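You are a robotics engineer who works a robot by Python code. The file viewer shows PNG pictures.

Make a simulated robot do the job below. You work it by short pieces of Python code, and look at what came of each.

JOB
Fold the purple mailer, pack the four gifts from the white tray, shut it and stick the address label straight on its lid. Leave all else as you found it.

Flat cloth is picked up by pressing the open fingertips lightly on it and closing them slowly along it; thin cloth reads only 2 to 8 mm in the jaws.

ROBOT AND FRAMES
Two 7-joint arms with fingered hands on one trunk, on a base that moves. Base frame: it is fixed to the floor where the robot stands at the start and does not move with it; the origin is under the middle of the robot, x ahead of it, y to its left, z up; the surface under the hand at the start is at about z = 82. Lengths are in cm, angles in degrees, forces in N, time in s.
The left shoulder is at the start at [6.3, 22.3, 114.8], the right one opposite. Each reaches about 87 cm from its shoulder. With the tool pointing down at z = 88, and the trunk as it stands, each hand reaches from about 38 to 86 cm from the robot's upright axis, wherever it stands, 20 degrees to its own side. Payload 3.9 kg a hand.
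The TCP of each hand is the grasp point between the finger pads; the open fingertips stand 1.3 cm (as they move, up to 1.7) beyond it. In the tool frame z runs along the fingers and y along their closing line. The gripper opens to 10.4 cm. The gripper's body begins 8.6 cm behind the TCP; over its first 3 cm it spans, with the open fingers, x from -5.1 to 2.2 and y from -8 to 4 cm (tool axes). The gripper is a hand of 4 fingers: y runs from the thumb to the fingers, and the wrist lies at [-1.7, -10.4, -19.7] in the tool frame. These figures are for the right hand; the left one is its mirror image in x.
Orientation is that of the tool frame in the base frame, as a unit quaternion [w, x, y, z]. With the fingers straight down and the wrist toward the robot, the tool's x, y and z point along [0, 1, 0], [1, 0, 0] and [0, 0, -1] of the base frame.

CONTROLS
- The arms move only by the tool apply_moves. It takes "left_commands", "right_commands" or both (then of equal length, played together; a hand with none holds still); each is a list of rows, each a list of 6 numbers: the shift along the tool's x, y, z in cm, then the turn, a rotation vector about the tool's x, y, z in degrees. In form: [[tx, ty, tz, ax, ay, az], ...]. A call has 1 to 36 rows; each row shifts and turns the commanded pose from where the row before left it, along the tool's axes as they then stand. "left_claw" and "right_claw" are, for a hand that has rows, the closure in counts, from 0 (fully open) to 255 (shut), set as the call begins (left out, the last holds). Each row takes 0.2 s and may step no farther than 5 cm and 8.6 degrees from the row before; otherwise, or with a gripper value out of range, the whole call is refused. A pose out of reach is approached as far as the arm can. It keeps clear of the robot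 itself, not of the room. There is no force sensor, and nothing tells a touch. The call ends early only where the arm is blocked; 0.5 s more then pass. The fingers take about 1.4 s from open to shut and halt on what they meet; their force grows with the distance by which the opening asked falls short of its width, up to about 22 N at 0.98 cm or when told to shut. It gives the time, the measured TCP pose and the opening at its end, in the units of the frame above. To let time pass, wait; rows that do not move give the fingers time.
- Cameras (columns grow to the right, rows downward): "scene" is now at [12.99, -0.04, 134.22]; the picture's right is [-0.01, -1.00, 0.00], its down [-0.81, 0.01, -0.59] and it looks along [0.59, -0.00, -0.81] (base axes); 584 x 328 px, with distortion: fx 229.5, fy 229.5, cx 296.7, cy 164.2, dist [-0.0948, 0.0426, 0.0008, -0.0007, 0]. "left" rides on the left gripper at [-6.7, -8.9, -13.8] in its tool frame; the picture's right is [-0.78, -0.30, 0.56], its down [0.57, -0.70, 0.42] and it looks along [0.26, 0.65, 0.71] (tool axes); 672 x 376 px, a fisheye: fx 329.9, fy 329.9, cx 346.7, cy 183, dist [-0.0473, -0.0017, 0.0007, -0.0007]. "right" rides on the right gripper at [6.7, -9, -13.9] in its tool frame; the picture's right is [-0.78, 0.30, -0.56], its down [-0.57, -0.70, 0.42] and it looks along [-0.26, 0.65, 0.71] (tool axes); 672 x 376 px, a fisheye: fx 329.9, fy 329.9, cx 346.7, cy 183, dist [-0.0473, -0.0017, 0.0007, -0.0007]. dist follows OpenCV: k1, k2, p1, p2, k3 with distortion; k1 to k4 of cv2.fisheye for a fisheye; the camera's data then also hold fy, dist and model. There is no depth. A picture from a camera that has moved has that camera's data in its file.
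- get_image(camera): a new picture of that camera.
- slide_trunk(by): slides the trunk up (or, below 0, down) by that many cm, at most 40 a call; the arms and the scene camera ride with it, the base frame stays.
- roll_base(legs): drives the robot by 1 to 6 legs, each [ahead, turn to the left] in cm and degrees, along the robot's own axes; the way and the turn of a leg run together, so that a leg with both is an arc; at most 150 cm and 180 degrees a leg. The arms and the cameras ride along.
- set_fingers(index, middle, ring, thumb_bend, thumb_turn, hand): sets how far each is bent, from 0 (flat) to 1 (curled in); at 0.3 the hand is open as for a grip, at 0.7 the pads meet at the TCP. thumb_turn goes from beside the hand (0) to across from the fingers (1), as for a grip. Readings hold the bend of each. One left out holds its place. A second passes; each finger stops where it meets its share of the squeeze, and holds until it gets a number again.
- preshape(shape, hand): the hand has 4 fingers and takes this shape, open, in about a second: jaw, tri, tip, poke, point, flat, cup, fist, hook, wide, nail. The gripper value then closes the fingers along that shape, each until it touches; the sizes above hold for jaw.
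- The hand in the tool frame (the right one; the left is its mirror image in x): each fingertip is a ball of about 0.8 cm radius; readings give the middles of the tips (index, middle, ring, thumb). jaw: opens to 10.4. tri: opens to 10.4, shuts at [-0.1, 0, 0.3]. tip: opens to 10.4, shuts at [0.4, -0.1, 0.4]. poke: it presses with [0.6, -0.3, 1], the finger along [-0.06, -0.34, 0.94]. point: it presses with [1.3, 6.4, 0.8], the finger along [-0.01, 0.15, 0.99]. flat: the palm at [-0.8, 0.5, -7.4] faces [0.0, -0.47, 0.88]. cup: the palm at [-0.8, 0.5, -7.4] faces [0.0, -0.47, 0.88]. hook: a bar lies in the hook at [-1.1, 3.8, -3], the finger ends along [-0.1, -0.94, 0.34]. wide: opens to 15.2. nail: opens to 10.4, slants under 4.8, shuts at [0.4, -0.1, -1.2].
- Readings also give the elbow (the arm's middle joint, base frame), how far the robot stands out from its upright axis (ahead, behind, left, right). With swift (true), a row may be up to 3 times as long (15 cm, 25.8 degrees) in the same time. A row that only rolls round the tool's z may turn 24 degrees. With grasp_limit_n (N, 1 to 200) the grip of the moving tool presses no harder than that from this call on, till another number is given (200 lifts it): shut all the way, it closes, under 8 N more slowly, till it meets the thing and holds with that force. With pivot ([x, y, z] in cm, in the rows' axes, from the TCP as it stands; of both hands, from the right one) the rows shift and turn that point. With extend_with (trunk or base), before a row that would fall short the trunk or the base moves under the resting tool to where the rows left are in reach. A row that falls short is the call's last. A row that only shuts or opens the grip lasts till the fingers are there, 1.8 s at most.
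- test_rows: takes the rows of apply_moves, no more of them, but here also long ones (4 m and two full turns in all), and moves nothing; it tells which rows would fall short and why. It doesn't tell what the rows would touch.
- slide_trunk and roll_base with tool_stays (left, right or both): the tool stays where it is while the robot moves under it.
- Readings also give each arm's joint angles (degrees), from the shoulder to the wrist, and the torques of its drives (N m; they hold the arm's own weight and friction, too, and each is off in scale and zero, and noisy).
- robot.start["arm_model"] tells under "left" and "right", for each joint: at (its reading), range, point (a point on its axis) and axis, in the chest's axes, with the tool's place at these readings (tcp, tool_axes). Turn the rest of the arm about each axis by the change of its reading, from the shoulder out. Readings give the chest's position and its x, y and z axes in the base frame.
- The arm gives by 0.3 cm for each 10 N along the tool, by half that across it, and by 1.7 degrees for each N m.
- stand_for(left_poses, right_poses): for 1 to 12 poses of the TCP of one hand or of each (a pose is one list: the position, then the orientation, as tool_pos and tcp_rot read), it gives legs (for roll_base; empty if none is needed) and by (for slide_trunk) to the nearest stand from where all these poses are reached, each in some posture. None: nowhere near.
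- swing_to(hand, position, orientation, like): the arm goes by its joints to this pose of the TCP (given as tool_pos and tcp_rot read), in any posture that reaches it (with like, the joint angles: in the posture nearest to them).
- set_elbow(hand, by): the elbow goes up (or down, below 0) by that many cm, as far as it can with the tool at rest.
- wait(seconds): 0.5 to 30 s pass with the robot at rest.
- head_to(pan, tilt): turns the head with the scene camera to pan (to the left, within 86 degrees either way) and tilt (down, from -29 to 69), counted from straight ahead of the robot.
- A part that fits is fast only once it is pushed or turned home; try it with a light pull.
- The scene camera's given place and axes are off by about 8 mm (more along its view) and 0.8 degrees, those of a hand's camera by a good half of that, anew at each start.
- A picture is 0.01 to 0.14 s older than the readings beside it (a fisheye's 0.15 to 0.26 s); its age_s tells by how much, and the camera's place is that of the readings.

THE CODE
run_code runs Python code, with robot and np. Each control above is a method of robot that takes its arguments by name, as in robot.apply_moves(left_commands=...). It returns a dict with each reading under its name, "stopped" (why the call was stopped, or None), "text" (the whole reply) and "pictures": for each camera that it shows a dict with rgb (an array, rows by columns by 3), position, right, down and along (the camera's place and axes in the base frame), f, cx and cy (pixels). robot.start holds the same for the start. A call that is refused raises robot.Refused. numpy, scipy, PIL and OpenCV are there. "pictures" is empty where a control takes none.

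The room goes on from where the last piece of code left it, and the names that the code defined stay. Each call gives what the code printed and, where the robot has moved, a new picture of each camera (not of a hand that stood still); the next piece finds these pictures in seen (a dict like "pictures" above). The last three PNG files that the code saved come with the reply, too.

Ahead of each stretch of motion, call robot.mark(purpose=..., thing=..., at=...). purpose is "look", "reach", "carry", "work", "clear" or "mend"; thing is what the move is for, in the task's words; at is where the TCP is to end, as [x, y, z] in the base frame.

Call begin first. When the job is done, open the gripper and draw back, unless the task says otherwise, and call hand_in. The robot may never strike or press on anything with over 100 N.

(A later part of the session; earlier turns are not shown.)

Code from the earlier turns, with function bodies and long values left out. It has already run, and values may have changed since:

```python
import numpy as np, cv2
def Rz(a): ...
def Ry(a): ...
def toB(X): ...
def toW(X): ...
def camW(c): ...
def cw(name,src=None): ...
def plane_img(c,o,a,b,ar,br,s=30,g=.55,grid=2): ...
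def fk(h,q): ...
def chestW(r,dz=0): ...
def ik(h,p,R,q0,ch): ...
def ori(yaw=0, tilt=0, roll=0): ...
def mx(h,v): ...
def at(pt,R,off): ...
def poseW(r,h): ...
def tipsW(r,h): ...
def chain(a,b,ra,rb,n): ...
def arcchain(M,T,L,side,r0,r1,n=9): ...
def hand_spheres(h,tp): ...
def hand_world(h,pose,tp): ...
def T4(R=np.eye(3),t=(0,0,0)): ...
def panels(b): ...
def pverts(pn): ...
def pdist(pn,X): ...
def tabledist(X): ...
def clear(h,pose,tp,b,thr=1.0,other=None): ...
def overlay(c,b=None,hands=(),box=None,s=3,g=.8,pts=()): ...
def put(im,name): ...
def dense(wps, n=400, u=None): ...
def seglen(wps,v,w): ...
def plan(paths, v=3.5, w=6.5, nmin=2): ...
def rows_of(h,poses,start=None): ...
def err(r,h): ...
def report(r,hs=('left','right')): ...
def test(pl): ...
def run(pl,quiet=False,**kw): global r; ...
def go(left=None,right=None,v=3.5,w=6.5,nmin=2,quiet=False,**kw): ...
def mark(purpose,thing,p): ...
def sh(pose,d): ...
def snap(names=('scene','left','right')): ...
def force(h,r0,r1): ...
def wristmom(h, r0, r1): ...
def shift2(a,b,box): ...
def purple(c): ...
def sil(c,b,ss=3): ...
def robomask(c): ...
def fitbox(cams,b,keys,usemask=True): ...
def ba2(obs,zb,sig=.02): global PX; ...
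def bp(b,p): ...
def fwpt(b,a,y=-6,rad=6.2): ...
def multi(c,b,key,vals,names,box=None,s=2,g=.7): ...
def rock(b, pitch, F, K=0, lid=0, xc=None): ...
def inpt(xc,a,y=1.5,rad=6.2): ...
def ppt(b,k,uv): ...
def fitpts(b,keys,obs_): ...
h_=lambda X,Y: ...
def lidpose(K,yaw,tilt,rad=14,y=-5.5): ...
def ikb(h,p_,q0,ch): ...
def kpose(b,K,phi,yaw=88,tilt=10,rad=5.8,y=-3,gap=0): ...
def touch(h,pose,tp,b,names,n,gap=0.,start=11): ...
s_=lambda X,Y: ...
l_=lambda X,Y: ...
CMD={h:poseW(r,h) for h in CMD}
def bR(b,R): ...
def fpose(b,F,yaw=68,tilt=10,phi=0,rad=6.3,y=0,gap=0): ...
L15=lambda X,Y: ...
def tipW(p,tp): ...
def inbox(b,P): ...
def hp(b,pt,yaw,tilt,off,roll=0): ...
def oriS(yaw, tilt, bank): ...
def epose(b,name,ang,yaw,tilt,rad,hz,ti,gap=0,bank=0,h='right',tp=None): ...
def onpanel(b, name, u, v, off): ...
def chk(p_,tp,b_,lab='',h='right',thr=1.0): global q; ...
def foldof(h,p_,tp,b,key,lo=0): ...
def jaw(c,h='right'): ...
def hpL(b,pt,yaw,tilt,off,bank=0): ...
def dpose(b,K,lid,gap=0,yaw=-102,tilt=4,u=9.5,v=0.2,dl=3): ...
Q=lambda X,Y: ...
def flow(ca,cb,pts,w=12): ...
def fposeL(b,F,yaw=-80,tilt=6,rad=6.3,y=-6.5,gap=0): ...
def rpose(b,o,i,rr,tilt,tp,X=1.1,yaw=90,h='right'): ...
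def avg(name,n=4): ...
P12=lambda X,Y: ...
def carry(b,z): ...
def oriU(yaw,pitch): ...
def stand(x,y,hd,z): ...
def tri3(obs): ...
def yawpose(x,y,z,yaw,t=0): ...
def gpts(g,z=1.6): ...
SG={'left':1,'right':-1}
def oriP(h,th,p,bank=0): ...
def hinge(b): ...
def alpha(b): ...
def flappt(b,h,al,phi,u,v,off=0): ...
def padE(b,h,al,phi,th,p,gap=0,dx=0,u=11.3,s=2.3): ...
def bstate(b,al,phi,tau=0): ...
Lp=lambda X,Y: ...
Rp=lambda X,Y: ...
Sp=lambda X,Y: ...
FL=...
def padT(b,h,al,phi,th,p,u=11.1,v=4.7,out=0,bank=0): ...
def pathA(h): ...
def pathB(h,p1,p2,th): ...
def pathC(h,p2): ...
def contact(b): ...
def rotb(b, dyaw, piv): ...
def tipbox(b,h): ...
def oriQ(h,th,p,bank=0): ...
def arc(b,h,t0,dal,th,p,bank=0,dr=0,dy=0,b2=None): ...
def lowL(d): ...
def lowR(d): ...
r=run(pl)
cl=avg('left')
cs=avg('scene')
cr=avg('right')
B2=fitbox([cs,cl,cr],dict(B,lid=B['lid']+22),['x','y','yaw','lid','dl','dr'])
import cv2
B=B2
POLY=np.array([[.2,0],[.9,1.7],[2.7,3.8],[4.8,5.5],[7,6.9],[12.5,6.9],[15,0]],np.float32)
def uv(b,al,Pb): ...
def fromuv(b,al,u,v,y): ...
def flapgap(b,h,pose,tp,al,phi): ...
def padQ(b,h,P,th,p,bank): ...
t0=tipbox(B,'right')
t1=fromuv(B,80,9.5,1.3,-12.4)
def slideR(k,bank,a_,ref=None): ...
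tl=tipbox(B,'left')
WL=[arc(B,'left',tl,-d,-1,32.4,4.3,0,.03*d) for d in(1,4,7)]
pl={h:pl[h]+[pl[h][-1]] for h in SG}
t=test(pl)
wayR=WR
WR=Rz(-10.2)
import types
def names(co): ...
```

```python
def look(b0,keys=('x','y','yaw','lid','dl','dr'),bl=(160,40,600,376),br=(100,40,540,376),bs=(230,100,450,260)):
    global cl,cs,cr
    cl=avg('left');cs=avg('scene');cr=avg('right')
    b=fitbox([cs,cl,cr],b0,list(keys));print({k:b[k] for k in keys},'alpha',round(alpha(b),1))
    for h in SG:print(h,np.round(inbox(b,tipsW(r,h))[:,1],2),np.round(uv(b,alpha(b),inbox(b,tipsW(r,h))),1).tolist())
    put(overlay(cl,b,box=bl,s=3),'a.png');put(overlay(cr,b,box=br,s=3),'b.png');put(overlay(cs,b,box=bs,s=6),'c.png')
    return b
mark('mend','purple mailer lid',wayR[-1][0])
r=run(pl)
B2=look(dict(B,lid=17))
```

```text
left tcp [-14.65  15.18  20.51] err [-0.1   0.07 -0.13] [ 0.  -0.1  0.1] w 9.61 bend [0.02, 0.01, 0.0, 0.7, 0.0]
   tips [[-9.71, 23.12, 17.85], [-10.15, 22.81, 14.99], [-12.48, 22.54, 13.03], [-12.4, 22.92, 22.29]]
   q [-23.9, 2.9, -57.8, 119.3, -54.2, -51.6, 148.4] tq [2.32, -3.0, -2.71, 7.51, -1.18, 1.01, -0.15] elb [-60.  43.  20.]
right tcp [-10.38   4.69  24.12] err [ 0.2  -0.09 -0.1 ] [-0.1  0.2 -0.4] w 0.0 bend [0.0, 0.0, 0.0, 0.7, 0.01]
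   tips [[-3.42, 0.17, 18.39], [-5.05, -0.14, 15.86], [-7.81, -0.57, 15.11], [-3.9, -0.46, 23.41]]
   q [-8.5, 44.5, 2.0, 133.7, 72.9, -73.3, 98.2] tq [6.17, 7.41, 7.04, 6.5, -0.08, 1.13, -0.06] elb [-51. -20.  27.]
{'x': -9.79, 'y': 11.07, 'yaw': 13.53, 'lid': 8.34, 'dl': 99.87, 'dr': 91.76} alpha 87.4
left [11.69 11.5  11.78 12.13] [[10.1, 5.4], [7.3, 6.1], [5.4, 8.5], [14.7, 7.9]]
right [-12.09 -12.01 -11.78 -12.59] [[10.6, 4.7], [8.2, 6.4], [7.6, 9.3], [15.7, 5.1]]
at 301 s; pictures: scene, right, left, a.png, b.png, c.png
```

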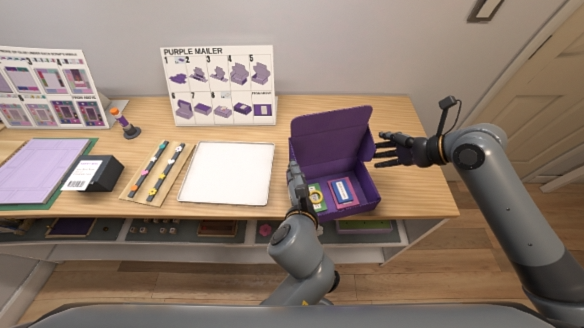

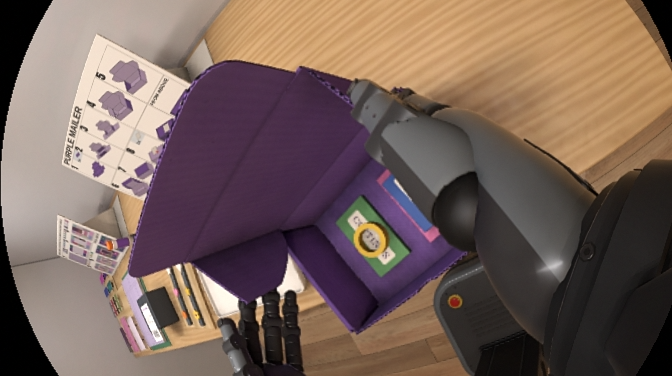

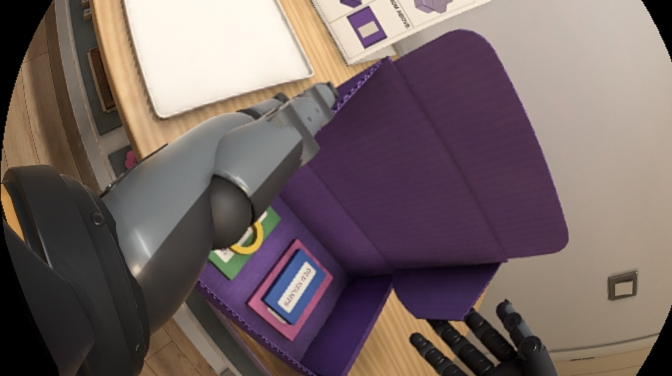

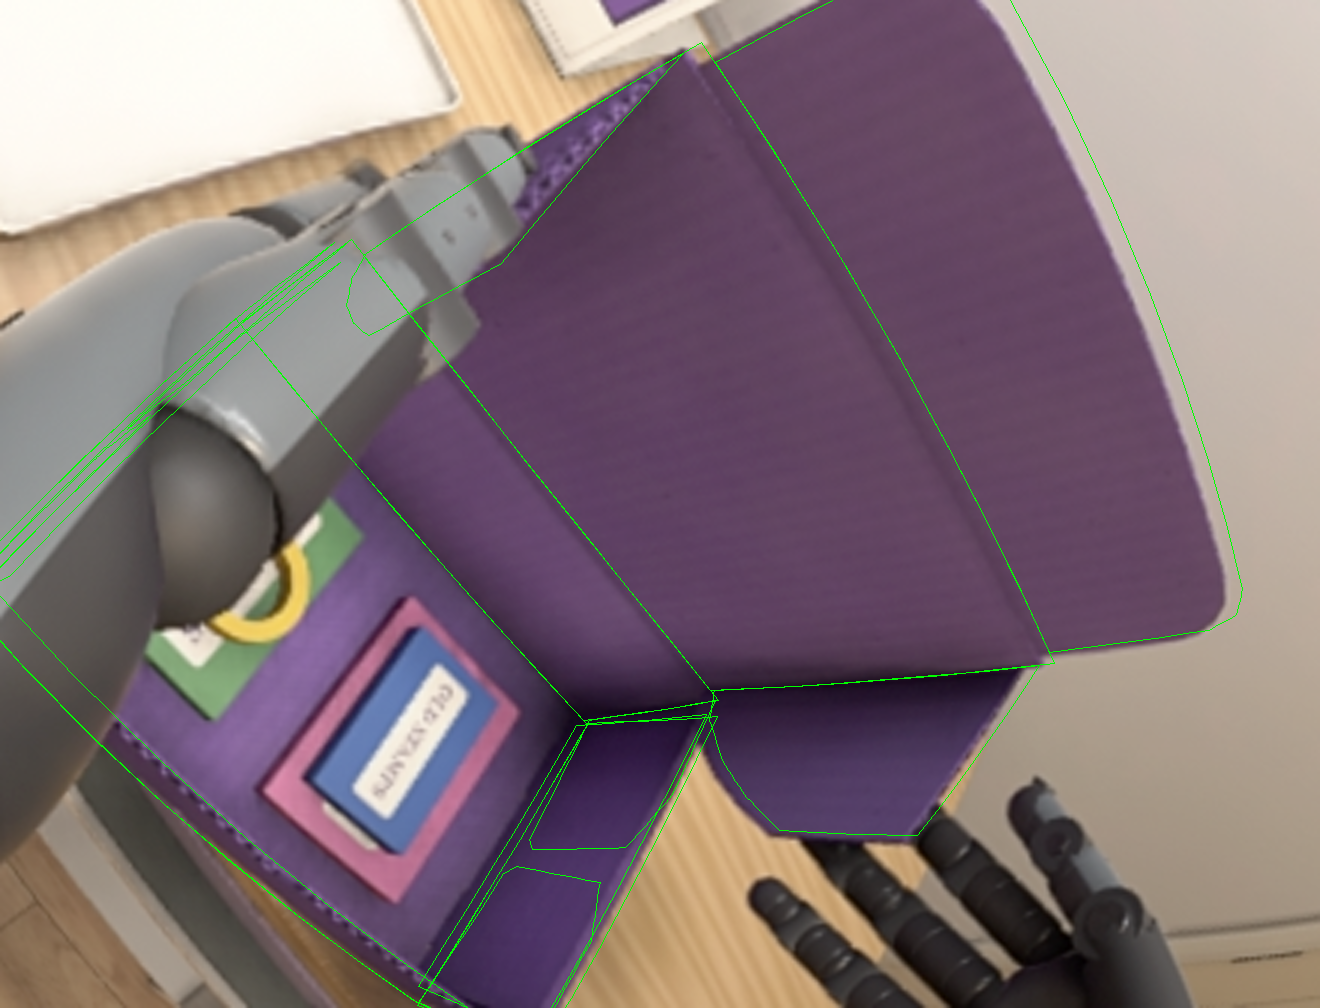

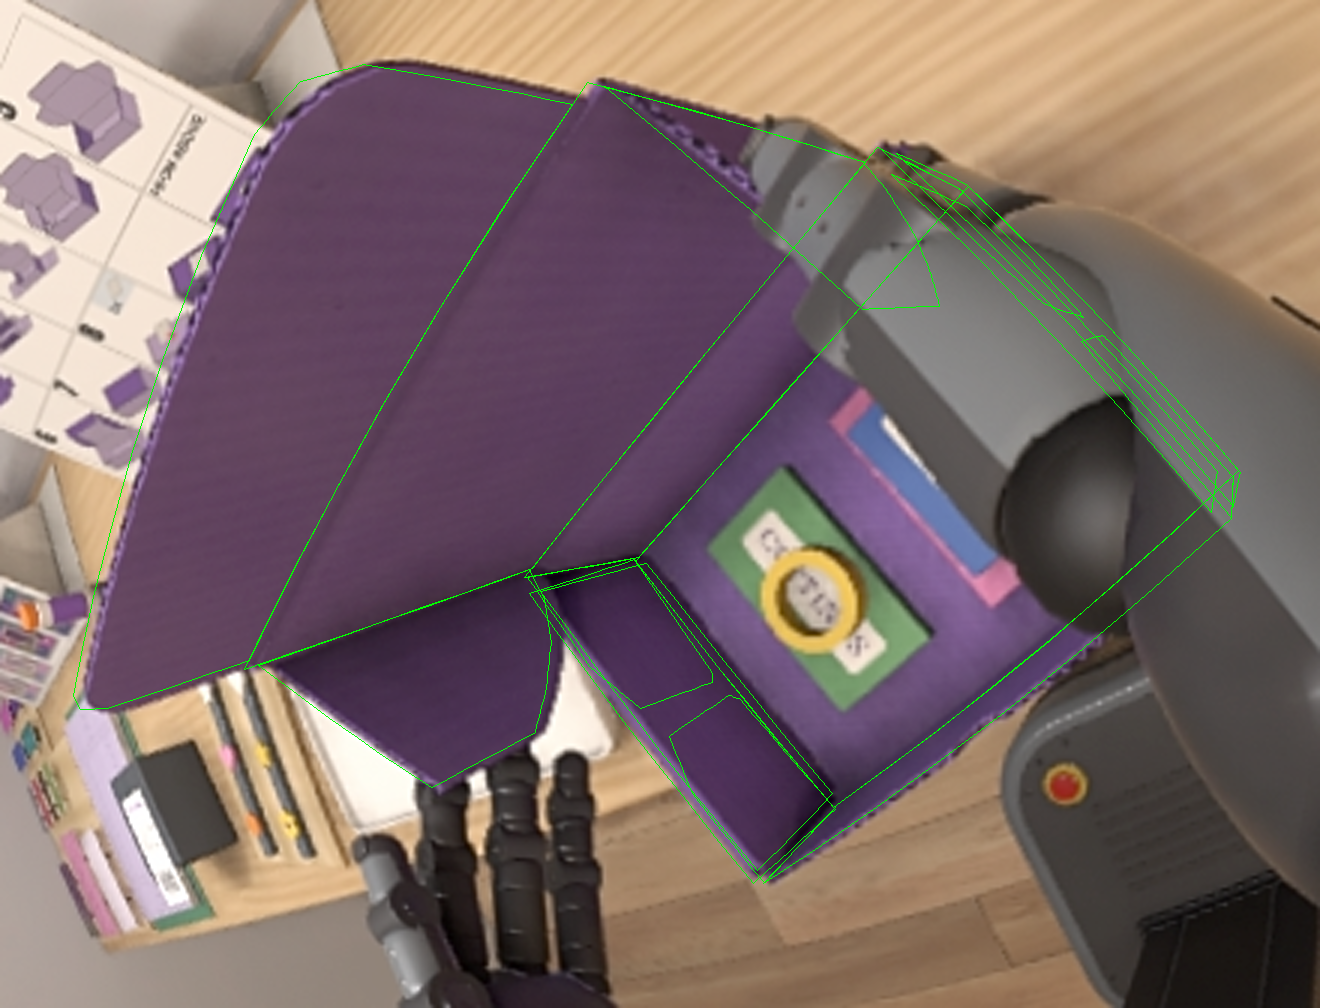

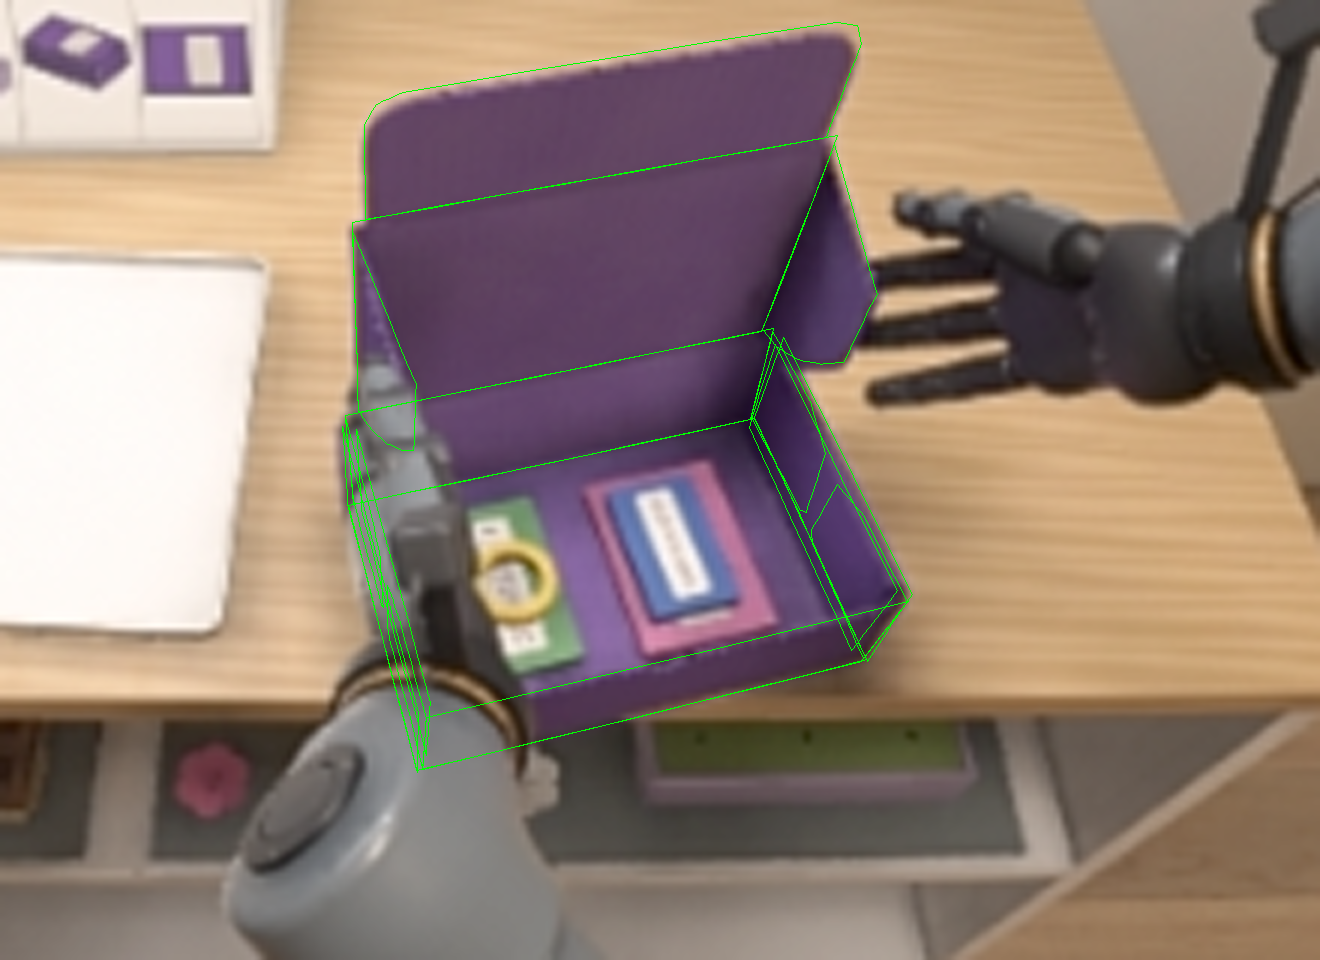

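```python
B=B2
BN=dict(B,x=-4.5,y=14,yaw=0,dl=50,dr=50,lid=14)
def JT(c,h): return jaw(c,h)-np.array([0,0,.3])
def lidax(b,al):
    a=np.radians(al);return np.array([-np.cos(a),0,np.sin(a)]),np.array([-np.sin(a),0,-np.cos(a)])
def corner(b,h,al,phi,claw=140,lam=50,mu=32,u=12.0,v=4.2,out=0):
    e,n=lidax(b,al);o=np.array([0,SG[h],0.]);L=np.radians(lam);M=np.radians(mu)
    d=-(o*np.cos(L)+e*np.sin(L));z=d*np.cos(M)+n*np.sin(M);y=-n*np.cos(M)+d*np.sin(M)
    R=np.array([np.cross(y,z),y,z]).T
    return at(bp(b,flappt(b,h,al,phi,u,v,.9)+o*out),bR(b,R),JT(claw,h)[3])
def tuckgrip(b,al,tau,w=5.8,y=-3):
    e,n=lidax(b,al);t,nn=lidax(b,al-tau);P=hinge(b)+15.5*e+w*t;P[1]=y
    z=-t;yy=-nn
    return (bp(b,P),bR(b,np.array([np.cross(yy,z),yy,z]).T))
ch=chestW(r)
def walk(h,ways,q,show=True):
    last=CMD[h];keep=CMD[h];out=[]
    for p_ in ways:
        CMD[h]=last
        for s_ in plan({h:[p_]},v=3,w=7)[h]:x=ik(h,*s_,q,ch);q=x[0]
        last=p_;out.append(q)
        if show:print(h,np.round(p_[0],1),np.round(q).astype(int),round(x[1],2))
    CMD[h]=keep;return q
wR=[(np.array([-12,-3,30.]),ori(25,10)),sh(tuckgrip(BN,82,0),np.array([-.6,0,4.])),tuckgrip(BN,82,0),tuckgrip(BN,98,50),tuckgrip(BN,112,102),corner(BN,'right',88,50,out=3),corner(BN,'right',85,96),corner(BN,'right',60,96),corner(BN,'right',38,96)]
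walk('right',wR,r['right_joint angles'])
wL=[hp(B,(-2.5,12.2,12),-90,2,(0,0,0)),hp(B,(-2.5,12.2,5),-90,2,(0,0,0)),hp(BN,(-2.5,12.2,5),-90,2,(0,0,0)),hp(BN,(-3.5,13,13),-90,2,(0,0,0)),corner(BN,'left',88,50,out=3),corner(BN,'left',85,96),corner(BN,'left',60,96),corner(BN,'left',38,96)]
walk('left',wL,r['left_joint angles'])
for a_ in(85,60,38):
    p_=corner(BN,'right',a_,96);Pb=inbox(BN,tipW(p_,JT(140,'right')));print(a_,np.round(Pb[:,1],1),np.round(uv(BN,a_,Pb),1).tolist(),clear('right',p_,JT(140,'right'),bstate(BN,a_,96,52),1.2))
```

```text
right [-12.  -3.  30.] [-66  99  52 144  60 -30  39] 0.3
right [ 0.7 11.  33.1] [-64 147  64 122  55 -52  94] 0.01
right [ 1.3 11.  29.1] [-66 147  59 122  47 -47 100] 1.5
right [ 2.6 11.  27.6] [-66 147  40 125 -10 -60 141] 4.73
right [ 4.4 11.  23.4] [-66 147  27 120 -40 -80 156] 16.31
right [ 4.2 -2.9 18.9] [-66 147  23  88  19  41 138] 9.29
right [ 2.   3.1 18.7] [-66 147  27  95  20  33 136] 7.79
right [-2.3  3.1 16.8] [-66 147  26 111  76  23  65] 2.77
right [-5.1  3.1 13.7] [-66 147  23 121 110  38  15] 4.09
left [-15.1  22.3  12. ] [  74   61 -104  127   47  -23   26] 0.0
left [-15.1  22.3   5. ] [ 52  54 -90 118  46 -28  12] 0.0
left [-7.  26.2  5. ] [ 53  50 -76 100  93 -40 -43] 0.0
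left [-8. 27. 13.] [ 52  58 -67 112  93 -48 -36] 0.0
left [ 4.2 30.9 18.9] [ 50  47 -47  83  96 -64  32] 0.0
left [ 2.  24.9 18.7] [ 48  45 -49  92  87 -58  42] 0.0
left [-2.3 24.9 16.8] [ 29  52 -49 114  52 -39  49] 0.0
left [-5.1 24.9 13.7] [  9  44 -45 116  16 -23  47] 0.0
85 [ -8.9 -10.4 -12.2 -11.9] [[9.9, -1.1], [8.5, -1.1], [7.4, -1.3], [12.0, 4.3]] ['lid-indextip 0.3', 'dr-thumbtip 0.1']
60 [ -8.9 -10.4 -12.2 -11.9] [[9.9, -1.1], [8.5, -1.1], [7.4, -1.3], [12.0, 4.3]] ['lid-indextip 0.3', 'dr-thumbtip 0.1']
38 [ -8.9 -10.4 -12.2 -11.9] [[9.9, -1.1], [8.5, -1.1], [7.4, -1.3], [12.0, 4.3]] ['lid-indextip 0.3', 'dr-thumbtip 0.1']
at 301 s; pictures: none, as the robot has not moved
```

```python
def seeds(h,p_):
    o=[]
    for s in([0,40,10,110,60,-70,0],[20,40,-20,90,30,-70,0],[0,45,0,120,80,-70,80],[30,60,-40,90,100,-60,-40],[-20,30,10,120,100,-50,30],[30,30,-30,90,-30,60,100]):
        x=ik(h,*p_,s,ch)
        if x[1]<.05:o.append(np.round(x[0]).astype(int).tolist())
    return o[:3]
for p_ in wR[1:]:print(np.round(p_[0],1),seeds('right',p_))
rel=padQ(B,'right',tipbox(B,'right')+[1,-5,.5],12,55,0)
t=test({'right':[rel,(np.array([-3,0,30.]),ori(40,5))]+wR[1:5]})
```

```text
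[ 0.7 11.  33.1] [[42, 43, -37, 125, 27, -95, 59], [38, 36, -32, 123, 21, -98, 53], [49, 55, -45, 126, 35, -88, 68]]
[ 1.3 11.  29.1] [[35, 37, -36, 122, 18, -92, 54], [33, 33, -33, 121, 16, -93, 51], [43, 51, -46, 124, 27, -86, 66]]
[ 2.6 11.  27.6] [[3, 10, -29, 119, -35, -49, 42], [4, 14, -30, 119, -35, -51, 46], [16, 39, -43, 120, -31, -60, 71]]
[ 4.4 11.  23.4] [[-6, 2, -24, 105, 45, 28, -53], [-9, -10, -19, 100, 17, 25, -33], [-7, -1, -23, 104, 38, 26, -48]]
[ 4.2 -2.9 18.9] [[39, 42, -16, 70, 86, -87, 13], [39, 43, -16, 70, 86, -87, 13], [40, 46, -21, 70, 91, -84, 13]]
[ 2.   3.1 18.7] [[31, 40, -15, 86, 81, -83, 21], [31, 39, -14, 86, 80, -84, 21], [33, 45, -20, 86, 86, -79, 22]]
[-2.3  3.1 16.8] [[7, 33, -4, 110, 67, -69, 8], [7, 32, -3, 110, 67, -70, 7], [10, 53, -17, 111, 80, -52, 13]]
[-5.1  3.1 13.7] [[-9, 25, 0, 118, 67, -53, -18], [-9, 25, 0, 118, 67, -53, -18], [-7, 49, -13, 118, 76, -32, -9]]
6 rows: every row is in reach
right fingertips at the last pose, as now bent (base frame): [[57.8, -26.0, 114.9], [57.8, -28.9, 116.0], [56.8, -31.5, 115.1], [55.4, -23.2, 111.5]]
at 301 s; pictures: scene
```

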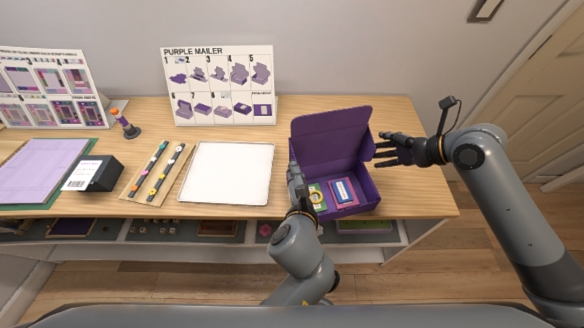

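```python
from scipy.spatial.transform import Rotation as Rot, Slerp
def slerp(Ra,Rb,k): return Slerp([0,1],Rot.from_matrix(np.array([Ra,Rb])))([k]).as_matrix()[0]
relL=sh(CMD['left'],Rz(B['yaw'])@np.array([1.0,3.0,0]));relL2=sh(CMD['left'],Rz(B['yaw'])@np.array([0,6.5,.5]))
relR=sh(CMD['right'],Rz(B['yaw'])@np.array([1.0,-3.0,0]));relR2=sh(CMD['right'],Rz(B['yaw'])@np.array([.5,-6.5,1.5]))
endL=hp(B,(-3.6,13.0,13.5),-90,2,(0,0,0));endR=sh(tuckgrip(BN,82,0,y=-6),np.array([-1.0,-1.5,5.2]))
midL=(bp(B,(-5.5,16.5,18.5)),slerp(relL2[1],endL[1],.5));midR=(np.array([-5,-1,31.5]),slerp(relR2[1],endR[1],.5))
pl=plan({'left':[relL,relL2,midL,endL],'right':[relR,relR2,midR,endR]},v=2.2,w=7.5)
bb=dict(B,dl=50,dr=50,lid=12)
for i in range(len(pl['left'])):print(i,np.round(pl['left'][i][0],1),clear('left',pl['left'][i],FL['left'],bb,1.5),np.round(pl['right'][i][0],1),clear('right',pl['right'][i],FL['right'],bb,1.5))
print(clear('left',endL,JT(0,'left'),bb,2),clear('right',endR,JT(0,'right'),bb,2))
t=test(pl)
```

```text
0 [-14.4  16.   20.6] ['dl-indextip 1.0'] [-10.    4.1  24.2] ['dr-index 0.5']
1 [-14.3  17.8  20.6] ['dl-indextip -0.6'] [-9.   2.5 24.2] ['dr-index -0.7']
2 [-14.7  19.5  20.8] ['dl-middle -0.4'] [-8.8  0.7 24.5] ['dr-middletip -0.6']
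3 [-15.8  21.1  21.1] ['dl-middletip 1.3'] [-8.6 -1.2 25.4] ['dr-middletip 1.2']
4 [-16.3  21.8  21.1] [] [-8.5 -1.4 26.1] ['dr-middletip 1.5']
5 [-16.7  22.4  21.1] [] [-8.2 -1.4 26.6] []
6 [-17.1  23.   21. ] [] [-8.  -1.4 27.2] []
7 [-17.4  23.5  20.8] [] [-7.8 -1.4 27.7] []
8 [-17.7  24.   20.6] [] [-7.5 -1.4 28.2] []
9 [-18.   24.4  20.4] [] [-7.2 -1.3 28.7] []
10 [-18.3  24.8  20.2] [] [-6.9 -1.3 29.2] []
11 [-18.5  25.1  19.9] [] [-6.6 -1.3 29.7] []
12 [-18.7  25.4  19.6] [] [-6.3 -1.2 30.1] []
13 [-18.8  25.6  19.3] [] [-6.  -1.2 30.5] []
14 [-18.9  25.7  19.1] ['dl-indextip 1.2'] [-5.7 -1.1 30.9] []
15 [-19.   25.8  18.8] ['dl-middletip 0.7'] [-5.3 -1.1 31.2] []
16 [-19.   25.8  18.5] ['dl-middletip -0.1'] [-5.  -1.  31.5] []
17 [-19.   25.8  18.2] ['dl-middletip -0.8'] [-4.6 -0.9 31.8] []
18 [-18.9  25.8  17.9] ['dl-middle -0.2'] [-4.3 -0.6 32.1] []
19 [-18.8  25.7  17.6] ['dl-ringtip -0.3'] [-3.9 -0.3 32.4] []
20 [-18.7  25.6  17.2] ['dl-ring -0.8'] [-3.5  0.2 32.6] []
21 [-18.6  25.4  16.8] ['dl-ring -0.9'] [-3.1  0.7 32.9] []
22 [-18.4  25.2  16.4] ['dl-ring -0.3'] [-2.7  1.3 33.1] []
23 [-18.2  25.   16. ] ['dl-ring 0.2'] [-2.2  2.  33.4] []
24 [-17.9  24.7  15.6] ['dl-ring 0.7'] [-1.8  2.7 33.6] []
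25 [-17.6  24.4  15.2] ['dl-ring 0.9'] [-1.3  3.5 33.8] []
26 [-17.3  24.   14.7] ['dl-palm 1.3'] [-0.9  4.3 33.9] []
27 [-16.9  23.6  14.2] [] [-0.4  5.2 34.1] []
28 [-16.5  23.1  13.7] [] [ 0.1  6.1 34.2] []
29 [-16.3  22.9  13.5] [] [ 0.3  6.5 34.3] []
[] []
30 rows: every row is in reach
left fingertips at the last pose, as now bent (base frame): [[38.8, -21.9, 98.2], [41.6, -22.6, 97.6], [44.3, -21.8, 98.1], [36.1, -18.0, 100.4]]
right fingertips at the last pose, as now bent (base frame): [[62.6, -31.5, 119.7], [63.3, -34.4, 119.6], [61.8, -37.0, 119.7], [59.0, -28.3, 121.4]]
at 301 s; pictures: scene
```

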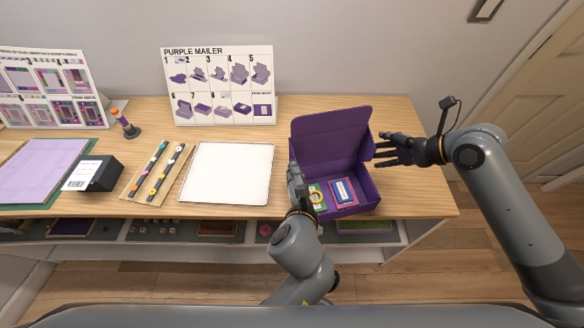

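```python
relL2=sh(CMD['left'],Rz(B['yaw'])@np.array([-.3,6.0,.3]));relR2=sh(CMD['right'],Rz(B['yaw'])@np.array([.3,-6.0,1.2]))
relL3=(relL2[0]+Rz(B['yaw'])@np.array([-2.0,2.8,0]),slerp(relL2[1],endL[1],.18));relR3=(relR2[0]+Rz(B['yaw'])@np.array([-.5,-1.5,3.5]),slerp(relR2[1],endR[1],.18))
pl=plan({'left':[relL,relL2,relL3],'right':[relR,relR2,relR3]},v=1.8,w=6)
for i in range(len(pl['left'])):print(i,np.round(pl['left'][i][0],1),clear('left',pl['left'][i],FL['left'],bb,1.5),np.round(pl['right'][i][0],1),clear('right',pl['right'][i],FL['right'],bb,1.5))
print(clear('left',relL3,JT(0,'left'),bb,2.5),clear('right',relR3,JT(0,'right'),bb,2.5))
t=test(pl)
```

```text
0 [-14.4  16.   20.6] ['dl-indextip 1.1'] [-9.9  4.1 24.2] ['dr-index 0.5']
1 [-14.3  17.6  20.6] ['dl-indextip -0.4'] [-9.   2.7 24.2] ['dr-index -0.8']
2 [-14.6  19.1  20.7] ['dl-middle -0.6'] [-8.9  1.1 24.4] ['dr-middletip -0.7']
3 [-15.8  20.5  20.9] ['dl-indextip 0.7'] [-8.9 -0.6 25.1] ['dr-middletip 0.5']
4 [-16.6  21.3  20.9] [] [-8.9 -1.3 25.8] ['dr-middletip 1.3']
5 [-17.3  21.9  20.9] [] [-8.9 -1.8 26.4] []
6 [-17.9  22.5  20.9] [] [-8.9 -2.1 27.1] []
7 [-18.4  22.9  20.9] [] [-9.  -2.4 27.8] []
8 [-18.7  23.1  20.9] [] [-9.  -2.5 28.5] []
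9 [-18.9  23.1  20.9] [] [-9.  -2.6 28.9] []
['dl-indextip 1.8'] []
10 rows: every row is in reach
left fingertips at the last pose, as now bent (base frame): [[46.1, -6.9, 103.2], [46.3, -6.5, 100.3], [44.7, -5.4, 98.1], [42.7, -6.7, 107.1]]
right fingertips at the last pose, as now bent (base frame): [[49.7, -44.5, 107.0], [48.4, -45.5, 104.4], [45.6, -46.0, 103.5], [48.8, -44.1, 112.0]]
at 301 s; pictures: scene
```

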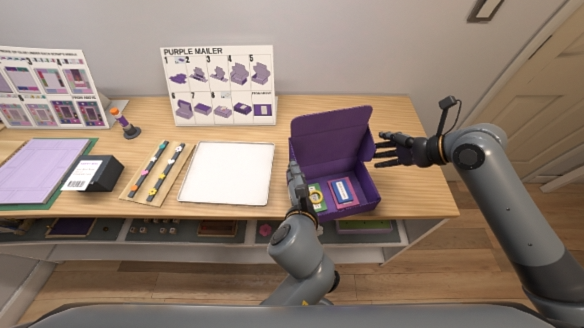

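```python
mark('mend','purple mailer',endL[0])
r=run(pl)
robot.preshape(shape='jaw',hand='left');r=robot.preshape(shape='jaw',hand='right')
B2=look(dict(B,lid=13,dl=52,dr=52),bl=(160,0,672,376),br=(20,0,532,376))
```

```text
left tcp [-18.88  23.15  20.73] err [-0.03  0.02 -0.21] [-0.1  0.  -0.2] w 9.61 bend [0.0, 0.0, 0.0, 0.7, 0.0]
   tips [[-11.01, 29.35, 21.1], [-10.9, 29.88, 18.16], [-12.82, 30.54, 15.9], [-14.58, 28.87, 24.84]]
   q [-24.8, 35.5, -50.3, 137.4, -38.2, -38.1, 133.1] tq [0.66, 2.3, 1.37, 8.56, -1.4, 0.54, -0.06] elb [-61.  59.  25.]
right tcp [-9.04 -2.63 28.51] err [-0.02 -0.08 -0.41] [-0.1  0.  -0. ] w 9.62 bend [0.01, 0.02, 0.0, 0.7, 0.01]
   tips [[-0.97, -6.99, 24.69], [-2.57, -7.29, 22.25], [-4.6, -9.24, 21.3], [-1.94, -6.78, 29.73]]
   q [-3.7, 53.5, 12.3, 129.6, 80.6, -81.3, 85.2] tq [7.32, 9.74, 9.23, 3.97, -0.33, 1.18, -0.1] elb [-49. -24.  31.]
{'x': -9.34, 'y': 11.35, 'yaw': 13.41, 'lid': 11.5, 'dl': 54.86, 'dr': 54.48} alpha 84.2
left [14.62 15.22 16.34 11.98] [[13.4, 8.1], [11.2, 8.9], [9.3, 9.9], [16.0, 19.5]]
right [-16.05 -16.54 -17.42 -10.69] [[18.2, 5.2], [16.7, 6.9], [15.7, 9.0], [25.7, 11.6]]
at 307 s; pictures: scene, right, left, a.png, b.png, c.png
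```

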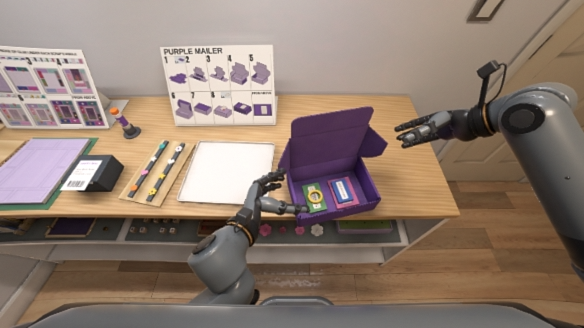

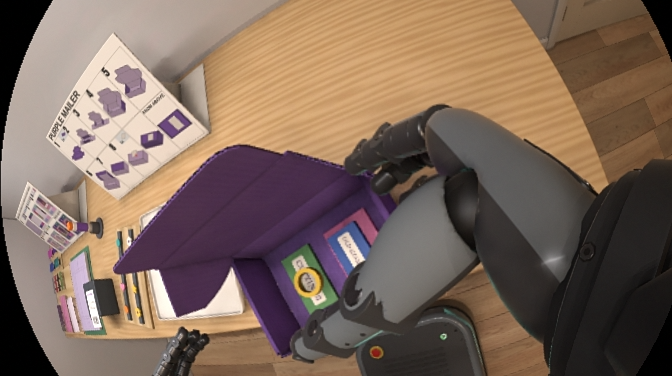

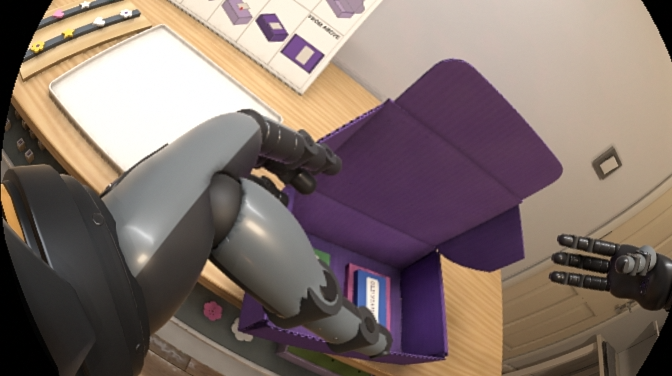

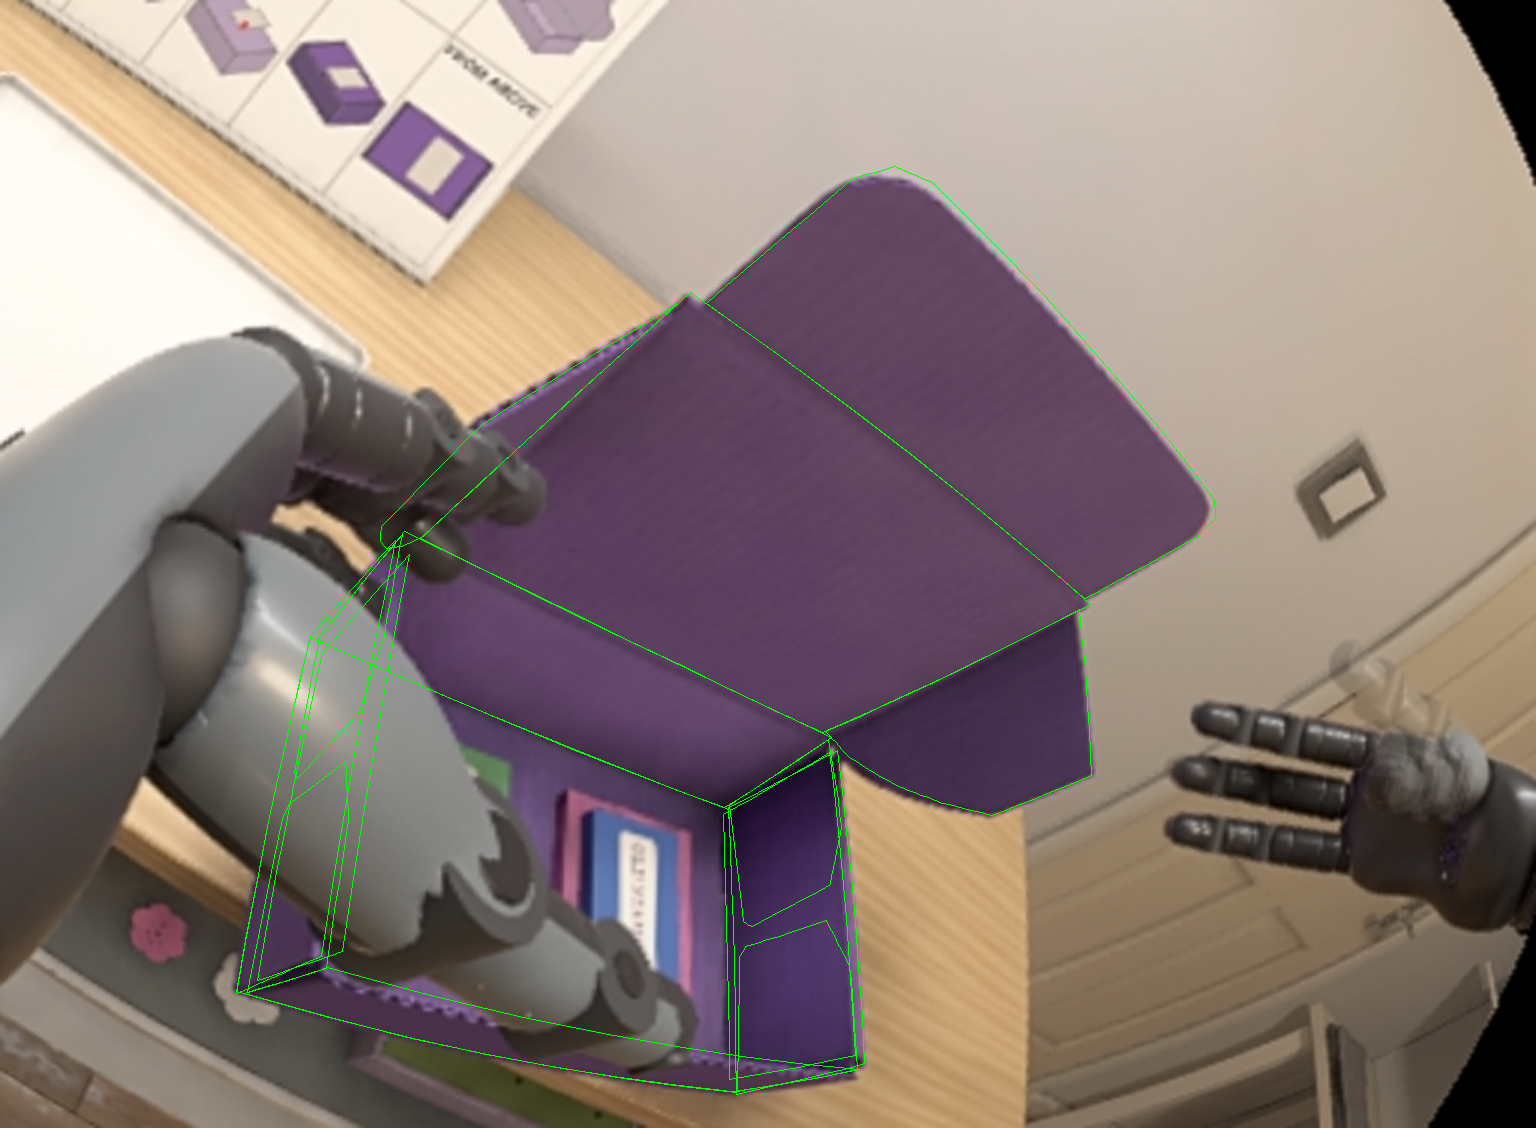

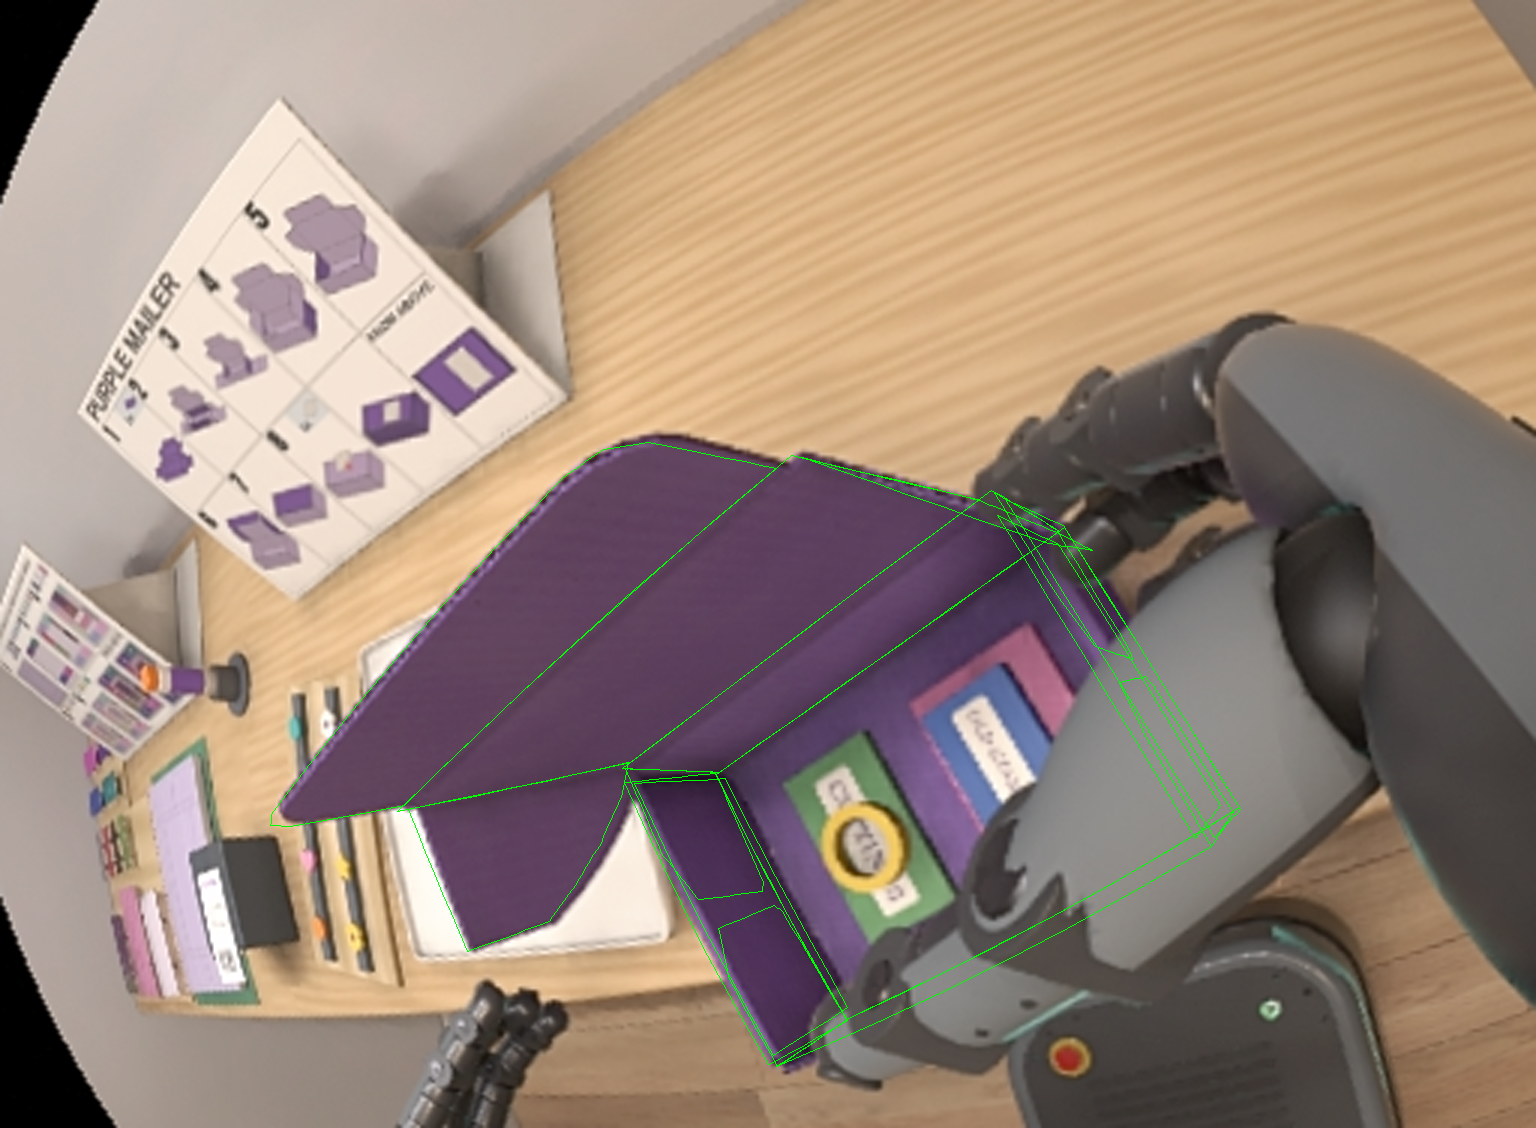

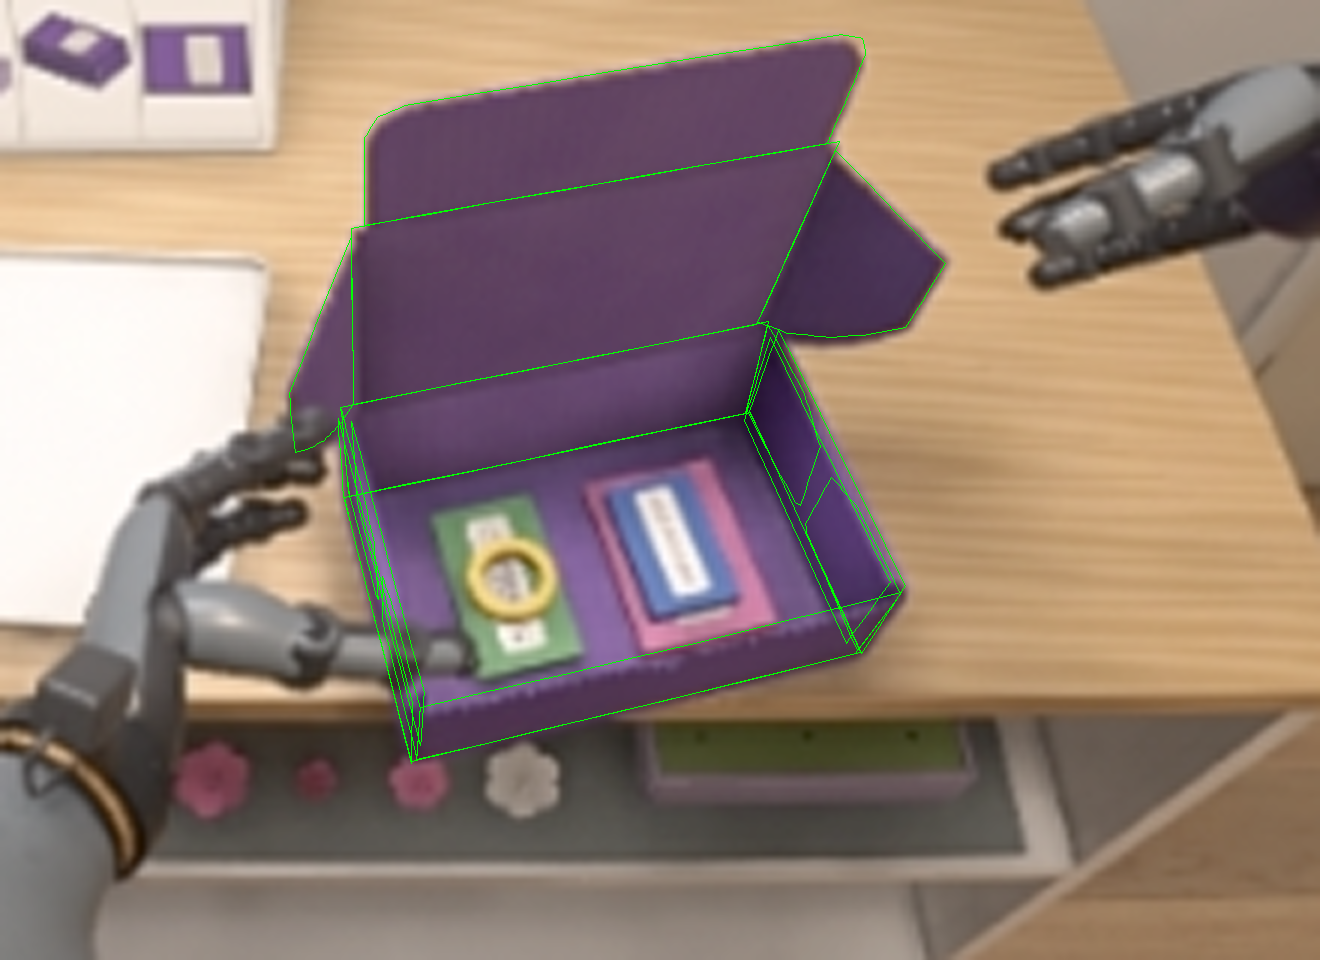

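```python
B=dict(B2,x=-9.45,y=11.3,F=85)
BN=dict(B,x=-4.5,y=14,yaw=0)
gL=hp(B,(-3.4,12.2,4.8),-90,2,(0,0,0))
endR=sh(tuckgrip(BN,84,0,y=-6),np.array([-.6,0,5.0]))
wl=[(bp(B,(-5.5,14.5,17.5)),slerp(CMD['left'][1],gL[1],.5)),hp(B,(-3.8,12.4,11.0),-90,2,(0,0,0)),gL]
wr=[(np.array([-5,1,33.]),slerp(CMD['right'][1],endR[1],.5)),sh(endR,np.array([-1.2,-1.5,.8])),sh(endR,np.array([-.5,-.5,.4]))]
pl=plan({'left':wl,'right':wr},v=2.4,w=7.5)
for i in range(len(pl['left'])):print(i,np.round(pl['left'][i][0],1),clear('left',pl['left'][i],JT(160 if i>5 else 60,'left'),B,1.5),np.round(pl['right'][i][0],1),clear('right',pl['right'][i],JT(160 if i>5 else 60,'right'),B,1.5))
t=test(pl)
```

```text
0 [-18.8  23.2  20.8] [] [-8.9 -2.4 29.2] []
1 [-18.8  23.4  20.6] [] [-8.5 -2.2 29.6] []
2 [-18.8  23.6  20.4] [] [-8.2 -1.9 30.1] []
3 [-18.7  23.7  20.1] [] [-7.8 -1.6 30.6] []
4 [-18.7  23.9  19.8] ['dl-middle 1.2'] [-7.4 -1.2 31. ] []
5 [-18.6  23.9  19.4] ['dl-middle 1.0'] [-7.  -0.9 31.4] []
6 [-18.5  24.   19.1] [] [-6.6 -0.5 31.8] []
7 [-18.4  24.1  18.7] ['dl-ring 1.4'] [-6.2 -0.2 32.1] []
8 [-18.4  24.1  18.3] ['dl-ring 1.0'] [-5.8  0.2 32.5] []
9 [-18.3  24.1  17.9] ['dl-ring 0.6'] [-5.4  0.6 32.8] []
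10 [-18.2  24.1  17.5] ['dl-ring 0.2'] [-5.  1. 33.] []
11 [-18.   24.1  17. ] ['dl-ring -0.1'] [-4.5  1.5 33.3] []
12 [-17.9  24.   16.6] ['dl-ring -0.1'] [-3.9  2.  33.6] []
13 [-17.7  23.8  16.1] ['dl-ring 0.2'] [-3.4  2.6 33.8] []
14 [-17.4  23.6  15.6] ['dl-ring 0.6'] [-2.8  3.1 34.1] []
15 [-17.2  23.4  15.1] ['dl-ring 1.0'] [-2.2  3.7 34.3] []
16 [-16.9  23.2  14.5] ['dl-palm 1.4'] [-1.7  4.3 34.5] []
17 [-16.7  22.9  13.8] [] [-1.1  4.9 34.7] []
18 [-16.5  22.8  13.1] [] [-0.6  5.5 34.8] []
19 [-16.3  22.6  12.2] [] [-0.2  6.  34.9] []
20 [-16.1  22.5  11.3] ['dl-palm 1.4'] [ 0.2  6.4 35. ] []
21 [-15.9  22.4  10.1] ['dl-palm 0.7'] [ 0.5  6.8 34.9] []
22 [-15.8  22.4   8.2] ['dl-palm 0.6', 'il-indextip 1.4'] [ 0.7  7.1 34.8] []
23 [-15.6  22.4   5.9] ['dl-palm 0.7', 'il-indextip 1.5'] [ 0.9  7.4 34.7] []
24 [-15.6  22.4   4.8] ['dl-palm 0.8'] [ 1.   7.5 34.6] []
25 rows: every row is in reach
left fingertips at the last pose, as now bent (base frame): [[39.6, -19.0, 86.7], [41.9, -19.0, 86.6], [44.3, -18.8, 87.0], [40.2, -7.0, 86.5]]
right fingertips at the last pose, as now bent (base frame): [[60.1, -30.5, 116.7], [59.8, -32.8, 116.5], [59.4, -35.1, 116.9], [48.3, -29.6, 115.6]]
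at 309 s; pictures: scene
```

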